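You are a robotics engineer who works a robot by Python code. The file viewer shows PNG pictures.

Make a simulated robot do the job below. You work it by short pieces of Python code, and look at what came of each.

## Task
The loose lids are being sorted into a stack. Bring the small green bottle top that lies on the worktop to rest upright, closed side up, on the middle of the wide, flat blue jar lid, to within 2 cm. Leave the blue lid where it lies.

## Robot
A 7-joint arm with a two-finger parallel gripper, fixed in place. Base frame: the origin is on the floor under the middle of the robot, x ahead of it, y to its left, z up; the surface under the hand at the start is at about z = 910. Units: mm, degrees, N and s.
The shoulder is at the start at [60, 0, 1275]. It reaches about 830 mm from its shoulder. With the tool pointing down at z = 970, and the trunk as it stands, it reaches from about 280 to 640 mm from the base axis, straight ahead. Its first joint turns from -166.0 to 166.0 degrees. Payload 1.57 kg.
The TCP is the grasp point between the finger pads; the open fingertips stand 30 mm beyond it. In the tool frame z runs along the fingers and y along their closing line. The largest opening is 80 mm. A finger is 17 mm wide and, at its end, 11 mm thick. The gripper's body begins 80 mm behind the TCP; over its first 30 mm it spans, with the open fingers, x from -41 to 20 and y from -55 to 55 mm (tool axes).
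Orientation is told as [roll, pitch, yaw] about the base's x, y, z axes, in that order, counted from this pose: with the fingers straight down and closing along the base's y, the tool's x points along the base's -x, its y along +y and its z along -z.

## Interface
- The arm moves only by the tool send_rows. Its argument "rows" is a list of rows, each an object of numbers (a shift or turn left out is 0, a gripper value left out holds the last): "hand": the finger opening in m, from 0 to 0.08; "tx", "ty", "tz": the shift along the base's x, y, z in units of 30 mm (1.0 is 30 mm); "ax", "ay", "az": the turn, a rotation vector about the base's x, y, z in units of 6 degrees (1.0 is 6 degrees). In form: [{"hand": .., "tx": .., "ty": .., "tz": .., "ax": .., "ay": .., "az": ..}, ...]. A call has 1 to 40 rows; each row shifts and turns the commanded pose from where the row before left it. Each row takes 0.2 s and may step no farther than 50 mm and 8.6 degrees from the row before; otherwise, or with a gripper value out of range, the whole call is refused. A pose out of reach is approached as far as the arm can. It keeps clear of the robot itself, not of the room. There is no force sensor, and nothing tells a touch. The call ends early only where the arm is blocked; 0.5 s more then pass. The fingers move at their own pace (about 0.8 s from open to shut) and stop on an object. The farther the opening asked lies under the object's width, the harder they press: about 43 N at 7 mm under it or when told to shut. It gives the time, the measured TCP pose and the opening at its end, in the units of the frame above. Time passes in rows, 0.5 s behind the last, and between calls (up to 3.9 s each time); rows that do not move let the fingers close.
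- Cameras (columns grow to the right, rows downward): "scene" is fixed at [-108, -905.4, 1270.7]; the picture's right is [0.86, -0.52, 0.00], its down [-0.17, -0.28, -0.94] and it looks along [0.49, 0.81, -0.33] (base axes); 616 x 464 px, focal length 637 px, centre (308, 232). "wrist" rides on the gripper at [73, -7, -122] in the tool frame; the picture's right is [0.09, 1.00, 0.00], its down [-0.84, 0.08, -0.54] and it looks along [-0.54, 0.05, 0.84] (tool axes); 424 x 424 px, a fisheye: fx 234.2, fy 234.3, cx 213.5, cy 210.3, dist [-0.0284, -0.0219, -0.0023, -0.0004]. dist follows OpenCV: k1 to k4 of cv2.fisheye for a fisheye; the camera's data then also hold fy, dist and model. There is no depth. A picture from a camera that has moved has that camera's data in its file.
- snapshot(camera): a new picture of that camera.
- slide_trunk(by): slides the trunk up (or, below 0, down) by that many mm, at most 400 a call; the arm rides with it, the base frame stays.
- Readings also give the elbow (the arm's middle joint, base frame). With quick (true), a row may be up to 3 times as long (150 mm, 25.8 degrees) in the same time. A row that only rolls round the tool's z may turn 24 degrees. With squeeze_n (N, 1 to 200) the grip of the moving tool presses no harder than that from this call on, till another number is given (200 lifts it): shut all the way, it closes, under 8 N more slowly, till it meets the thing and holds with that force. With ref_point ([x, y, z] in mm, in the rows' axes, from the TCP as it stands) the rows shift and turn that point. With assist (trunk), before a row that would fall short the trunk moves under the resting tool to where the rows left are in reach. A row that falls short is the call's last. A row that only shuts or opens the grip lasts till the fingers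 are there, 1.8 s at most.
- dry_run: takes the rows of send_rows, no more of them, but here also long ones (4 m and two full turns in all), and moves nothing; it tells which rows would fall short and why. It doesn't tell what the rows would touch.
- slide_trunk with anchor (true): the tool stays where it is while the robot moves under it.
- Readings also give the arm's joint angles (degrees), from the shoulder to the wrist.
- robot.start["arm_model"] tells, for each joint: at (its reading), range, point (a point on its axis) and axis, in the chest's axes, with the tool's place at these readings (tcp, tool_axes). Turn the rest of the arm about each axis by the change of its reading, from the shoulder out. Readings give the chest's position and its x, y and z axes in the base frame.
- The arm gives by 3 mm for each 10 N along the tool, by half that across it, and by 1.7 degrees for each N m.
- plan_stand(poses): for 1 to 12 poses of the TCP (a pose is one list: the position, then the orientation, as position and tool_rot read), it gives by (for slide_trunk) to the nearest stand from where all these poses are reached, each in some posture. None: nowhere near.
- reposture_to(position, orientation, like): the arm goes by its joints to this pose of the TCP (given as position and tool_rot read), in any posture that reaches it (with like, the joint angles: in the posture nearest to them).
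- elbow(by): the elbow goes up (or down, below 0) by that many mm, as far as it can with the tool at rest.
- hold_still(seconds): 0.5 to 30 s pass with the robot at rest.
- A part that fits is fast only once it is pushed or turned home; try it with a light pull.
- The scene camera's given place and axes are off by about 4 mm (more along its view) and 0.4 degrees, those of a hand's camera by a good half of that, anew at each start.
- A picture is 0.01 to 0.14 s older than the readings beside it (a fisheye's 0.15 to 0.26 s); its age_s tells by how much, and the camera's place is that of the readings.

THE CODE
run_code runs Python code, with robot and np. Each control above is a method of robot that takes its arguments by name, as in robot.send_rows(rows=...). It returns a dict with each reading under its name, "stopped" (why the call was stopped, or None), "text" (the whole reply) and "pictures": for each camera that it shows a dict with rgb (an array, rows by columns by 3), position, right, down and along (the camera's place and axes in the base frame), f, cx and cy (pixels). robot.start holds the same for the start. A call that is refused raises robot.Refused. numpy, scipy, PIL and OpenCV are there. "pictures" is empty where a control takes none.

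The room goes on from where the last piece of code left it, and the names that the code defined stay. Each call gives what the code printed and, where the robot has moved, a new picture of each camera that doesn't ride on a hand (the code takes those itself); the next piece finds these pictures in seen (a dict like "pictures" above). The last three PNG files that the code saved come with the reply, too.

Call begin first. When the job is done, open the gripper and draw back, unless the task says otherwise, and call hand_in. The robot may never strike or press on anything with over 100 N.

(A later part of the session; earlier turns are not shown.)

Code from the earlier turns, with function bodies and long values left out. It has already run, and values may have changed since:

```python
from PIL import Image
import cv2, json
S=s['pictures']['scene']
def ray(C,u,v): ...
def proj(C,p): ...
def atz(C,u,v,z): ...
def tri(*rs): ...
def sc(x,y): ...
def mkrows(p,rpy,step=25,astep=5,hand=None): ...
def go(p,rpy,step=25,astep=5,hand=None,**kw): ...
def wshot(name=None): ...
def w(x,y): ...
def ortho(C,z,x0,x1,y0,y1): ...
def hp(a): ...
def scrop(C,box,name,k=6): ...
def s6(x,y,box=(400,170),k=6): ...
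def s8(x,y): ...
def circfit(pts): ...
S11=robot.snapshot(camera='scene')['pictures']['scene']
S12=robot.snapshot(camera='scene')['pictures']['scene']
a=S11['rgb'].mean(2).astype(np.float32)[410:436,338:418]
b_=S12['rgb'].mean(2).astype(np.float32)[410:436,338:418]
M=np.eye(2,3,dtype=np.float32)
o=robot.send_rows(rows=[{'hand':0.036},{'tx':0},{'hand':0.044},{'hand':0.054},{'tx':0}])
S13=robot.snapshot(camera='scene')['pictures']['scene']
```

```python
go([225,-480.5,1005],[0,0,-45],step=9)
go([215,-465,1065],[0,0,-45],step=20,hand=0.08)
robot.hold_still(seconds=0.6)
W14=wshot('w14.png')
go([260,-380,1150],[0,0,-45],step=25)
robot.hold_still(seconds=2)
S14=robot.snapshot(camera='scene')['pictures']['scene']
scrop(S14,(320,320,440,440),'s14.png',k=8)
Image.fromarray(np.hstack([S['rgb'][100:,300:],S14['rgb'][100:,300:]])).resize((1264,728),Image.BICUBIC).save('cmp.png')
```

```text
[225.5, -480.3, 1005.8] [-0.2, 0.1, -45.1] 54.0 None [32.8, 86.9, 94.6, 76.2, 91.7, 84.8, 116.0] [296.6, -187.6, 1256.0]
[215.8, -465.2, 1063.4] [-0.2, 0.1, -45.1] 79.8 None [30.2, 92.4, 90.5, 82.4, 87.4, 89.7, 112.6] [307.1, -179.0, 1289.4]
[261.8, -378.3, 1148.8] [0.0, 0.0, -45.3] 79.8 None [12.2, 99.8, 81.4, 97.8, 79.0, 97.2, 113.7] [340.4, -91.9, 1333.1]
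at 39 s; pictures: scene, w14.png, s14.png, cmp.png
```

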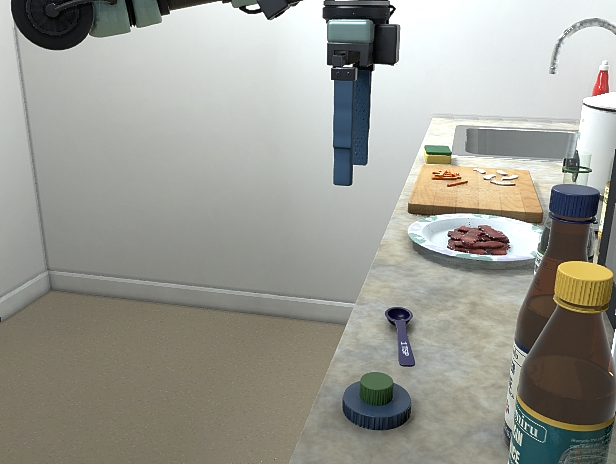

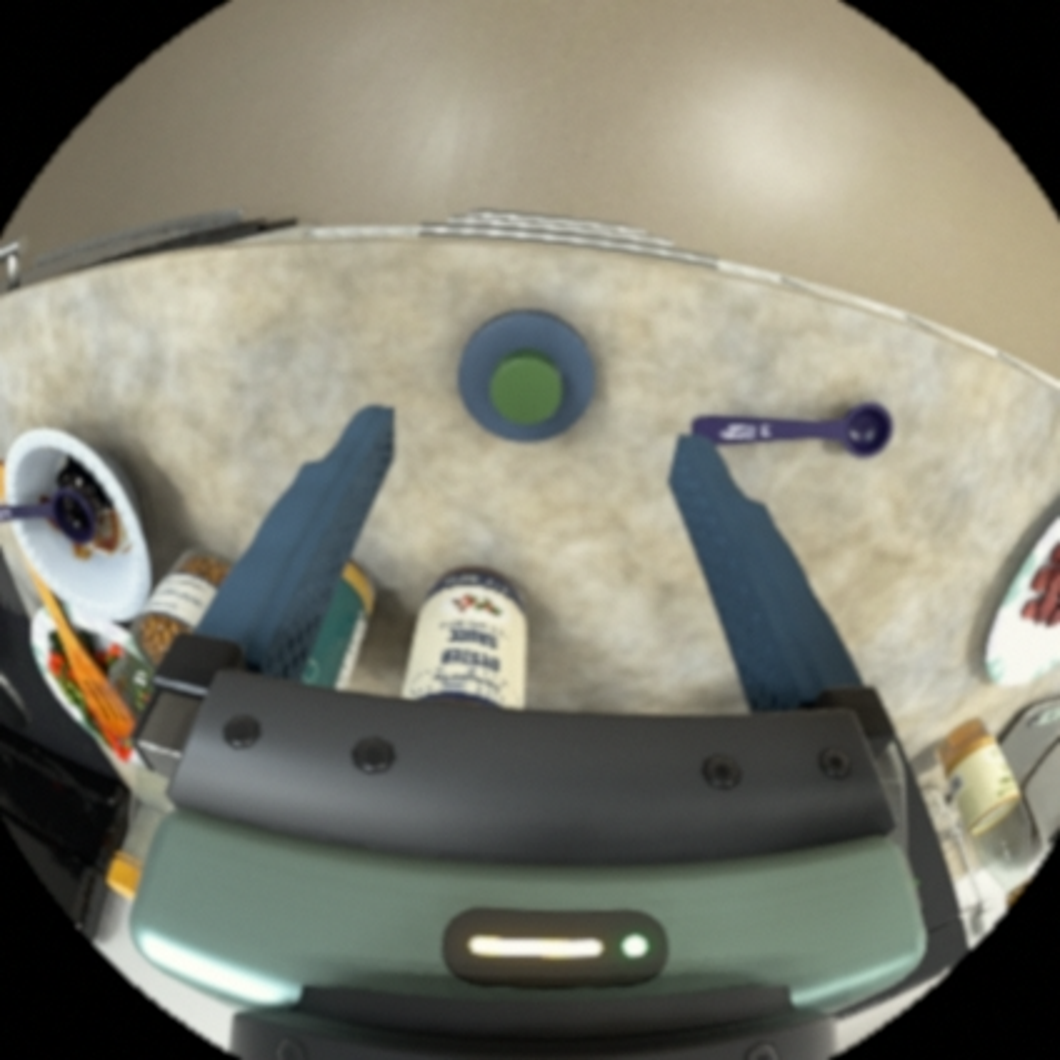

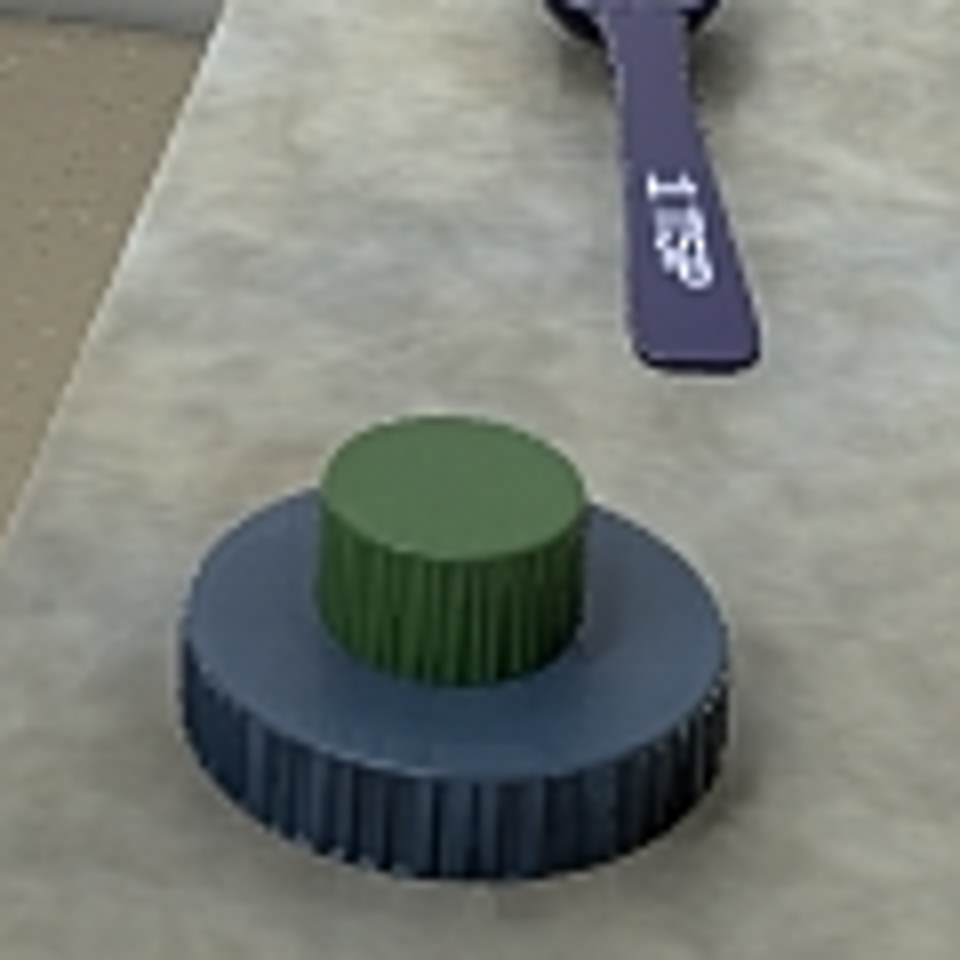

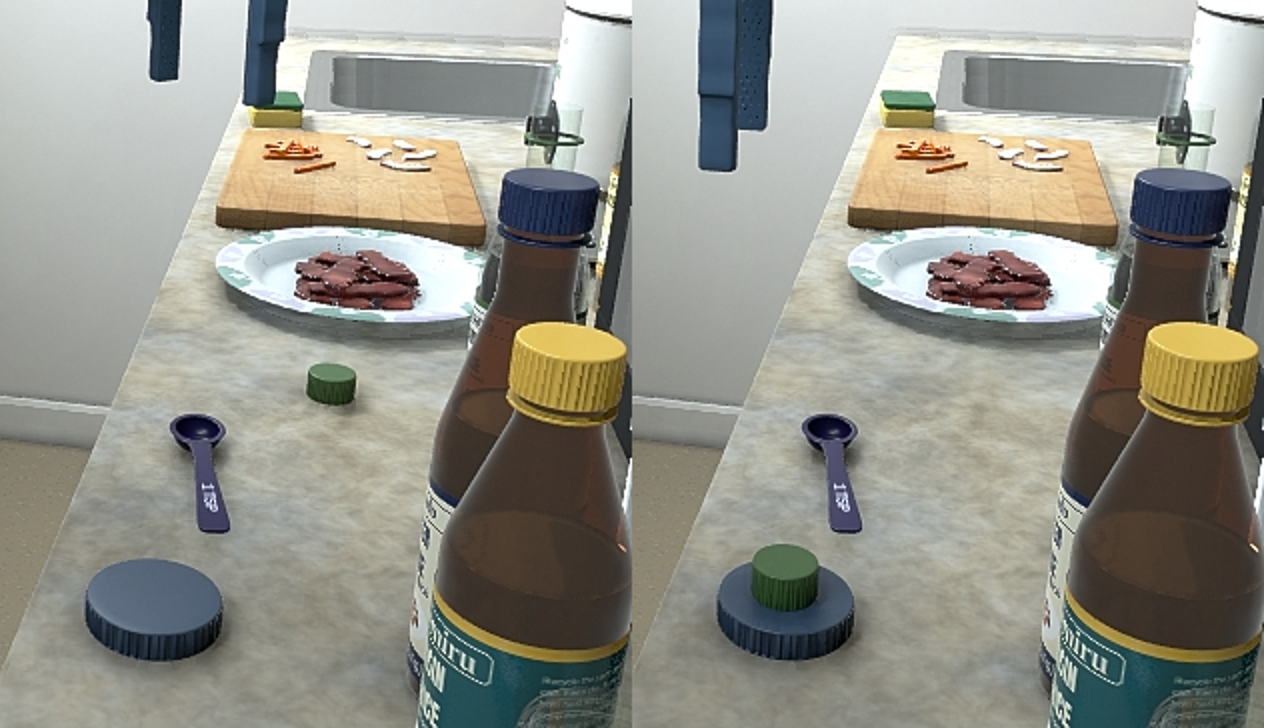

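```python
gw=atz(W14,*w(526,390),941.5);bw=atz(W14,*w(527,378),924.5);print('wrist',np.linalg.norm((gw-bw)[:2]))
bs=circfit([atz(S14,*s8(*q),916.5) for q in [(182,620),(238,524),(668,555),(727,645),(658,733),(560,768),(460,777),(340,753),(238,703)]])
gs=circfit([atz(S14,*s8(*q),916.5) for q in [(317,610),(345,655),(400,680),(460,686),(520,677),(565,650),(583,612)]])
print('scene',np.linalg.norm(bs[0]-gs[0]))
```

```text
wrist 0.2077609324340054
scene 1.8985925538975357
at 39 s; pictures: none, as the robot has not moved
```

Request:
hand_in()

```text
Handed in.
```

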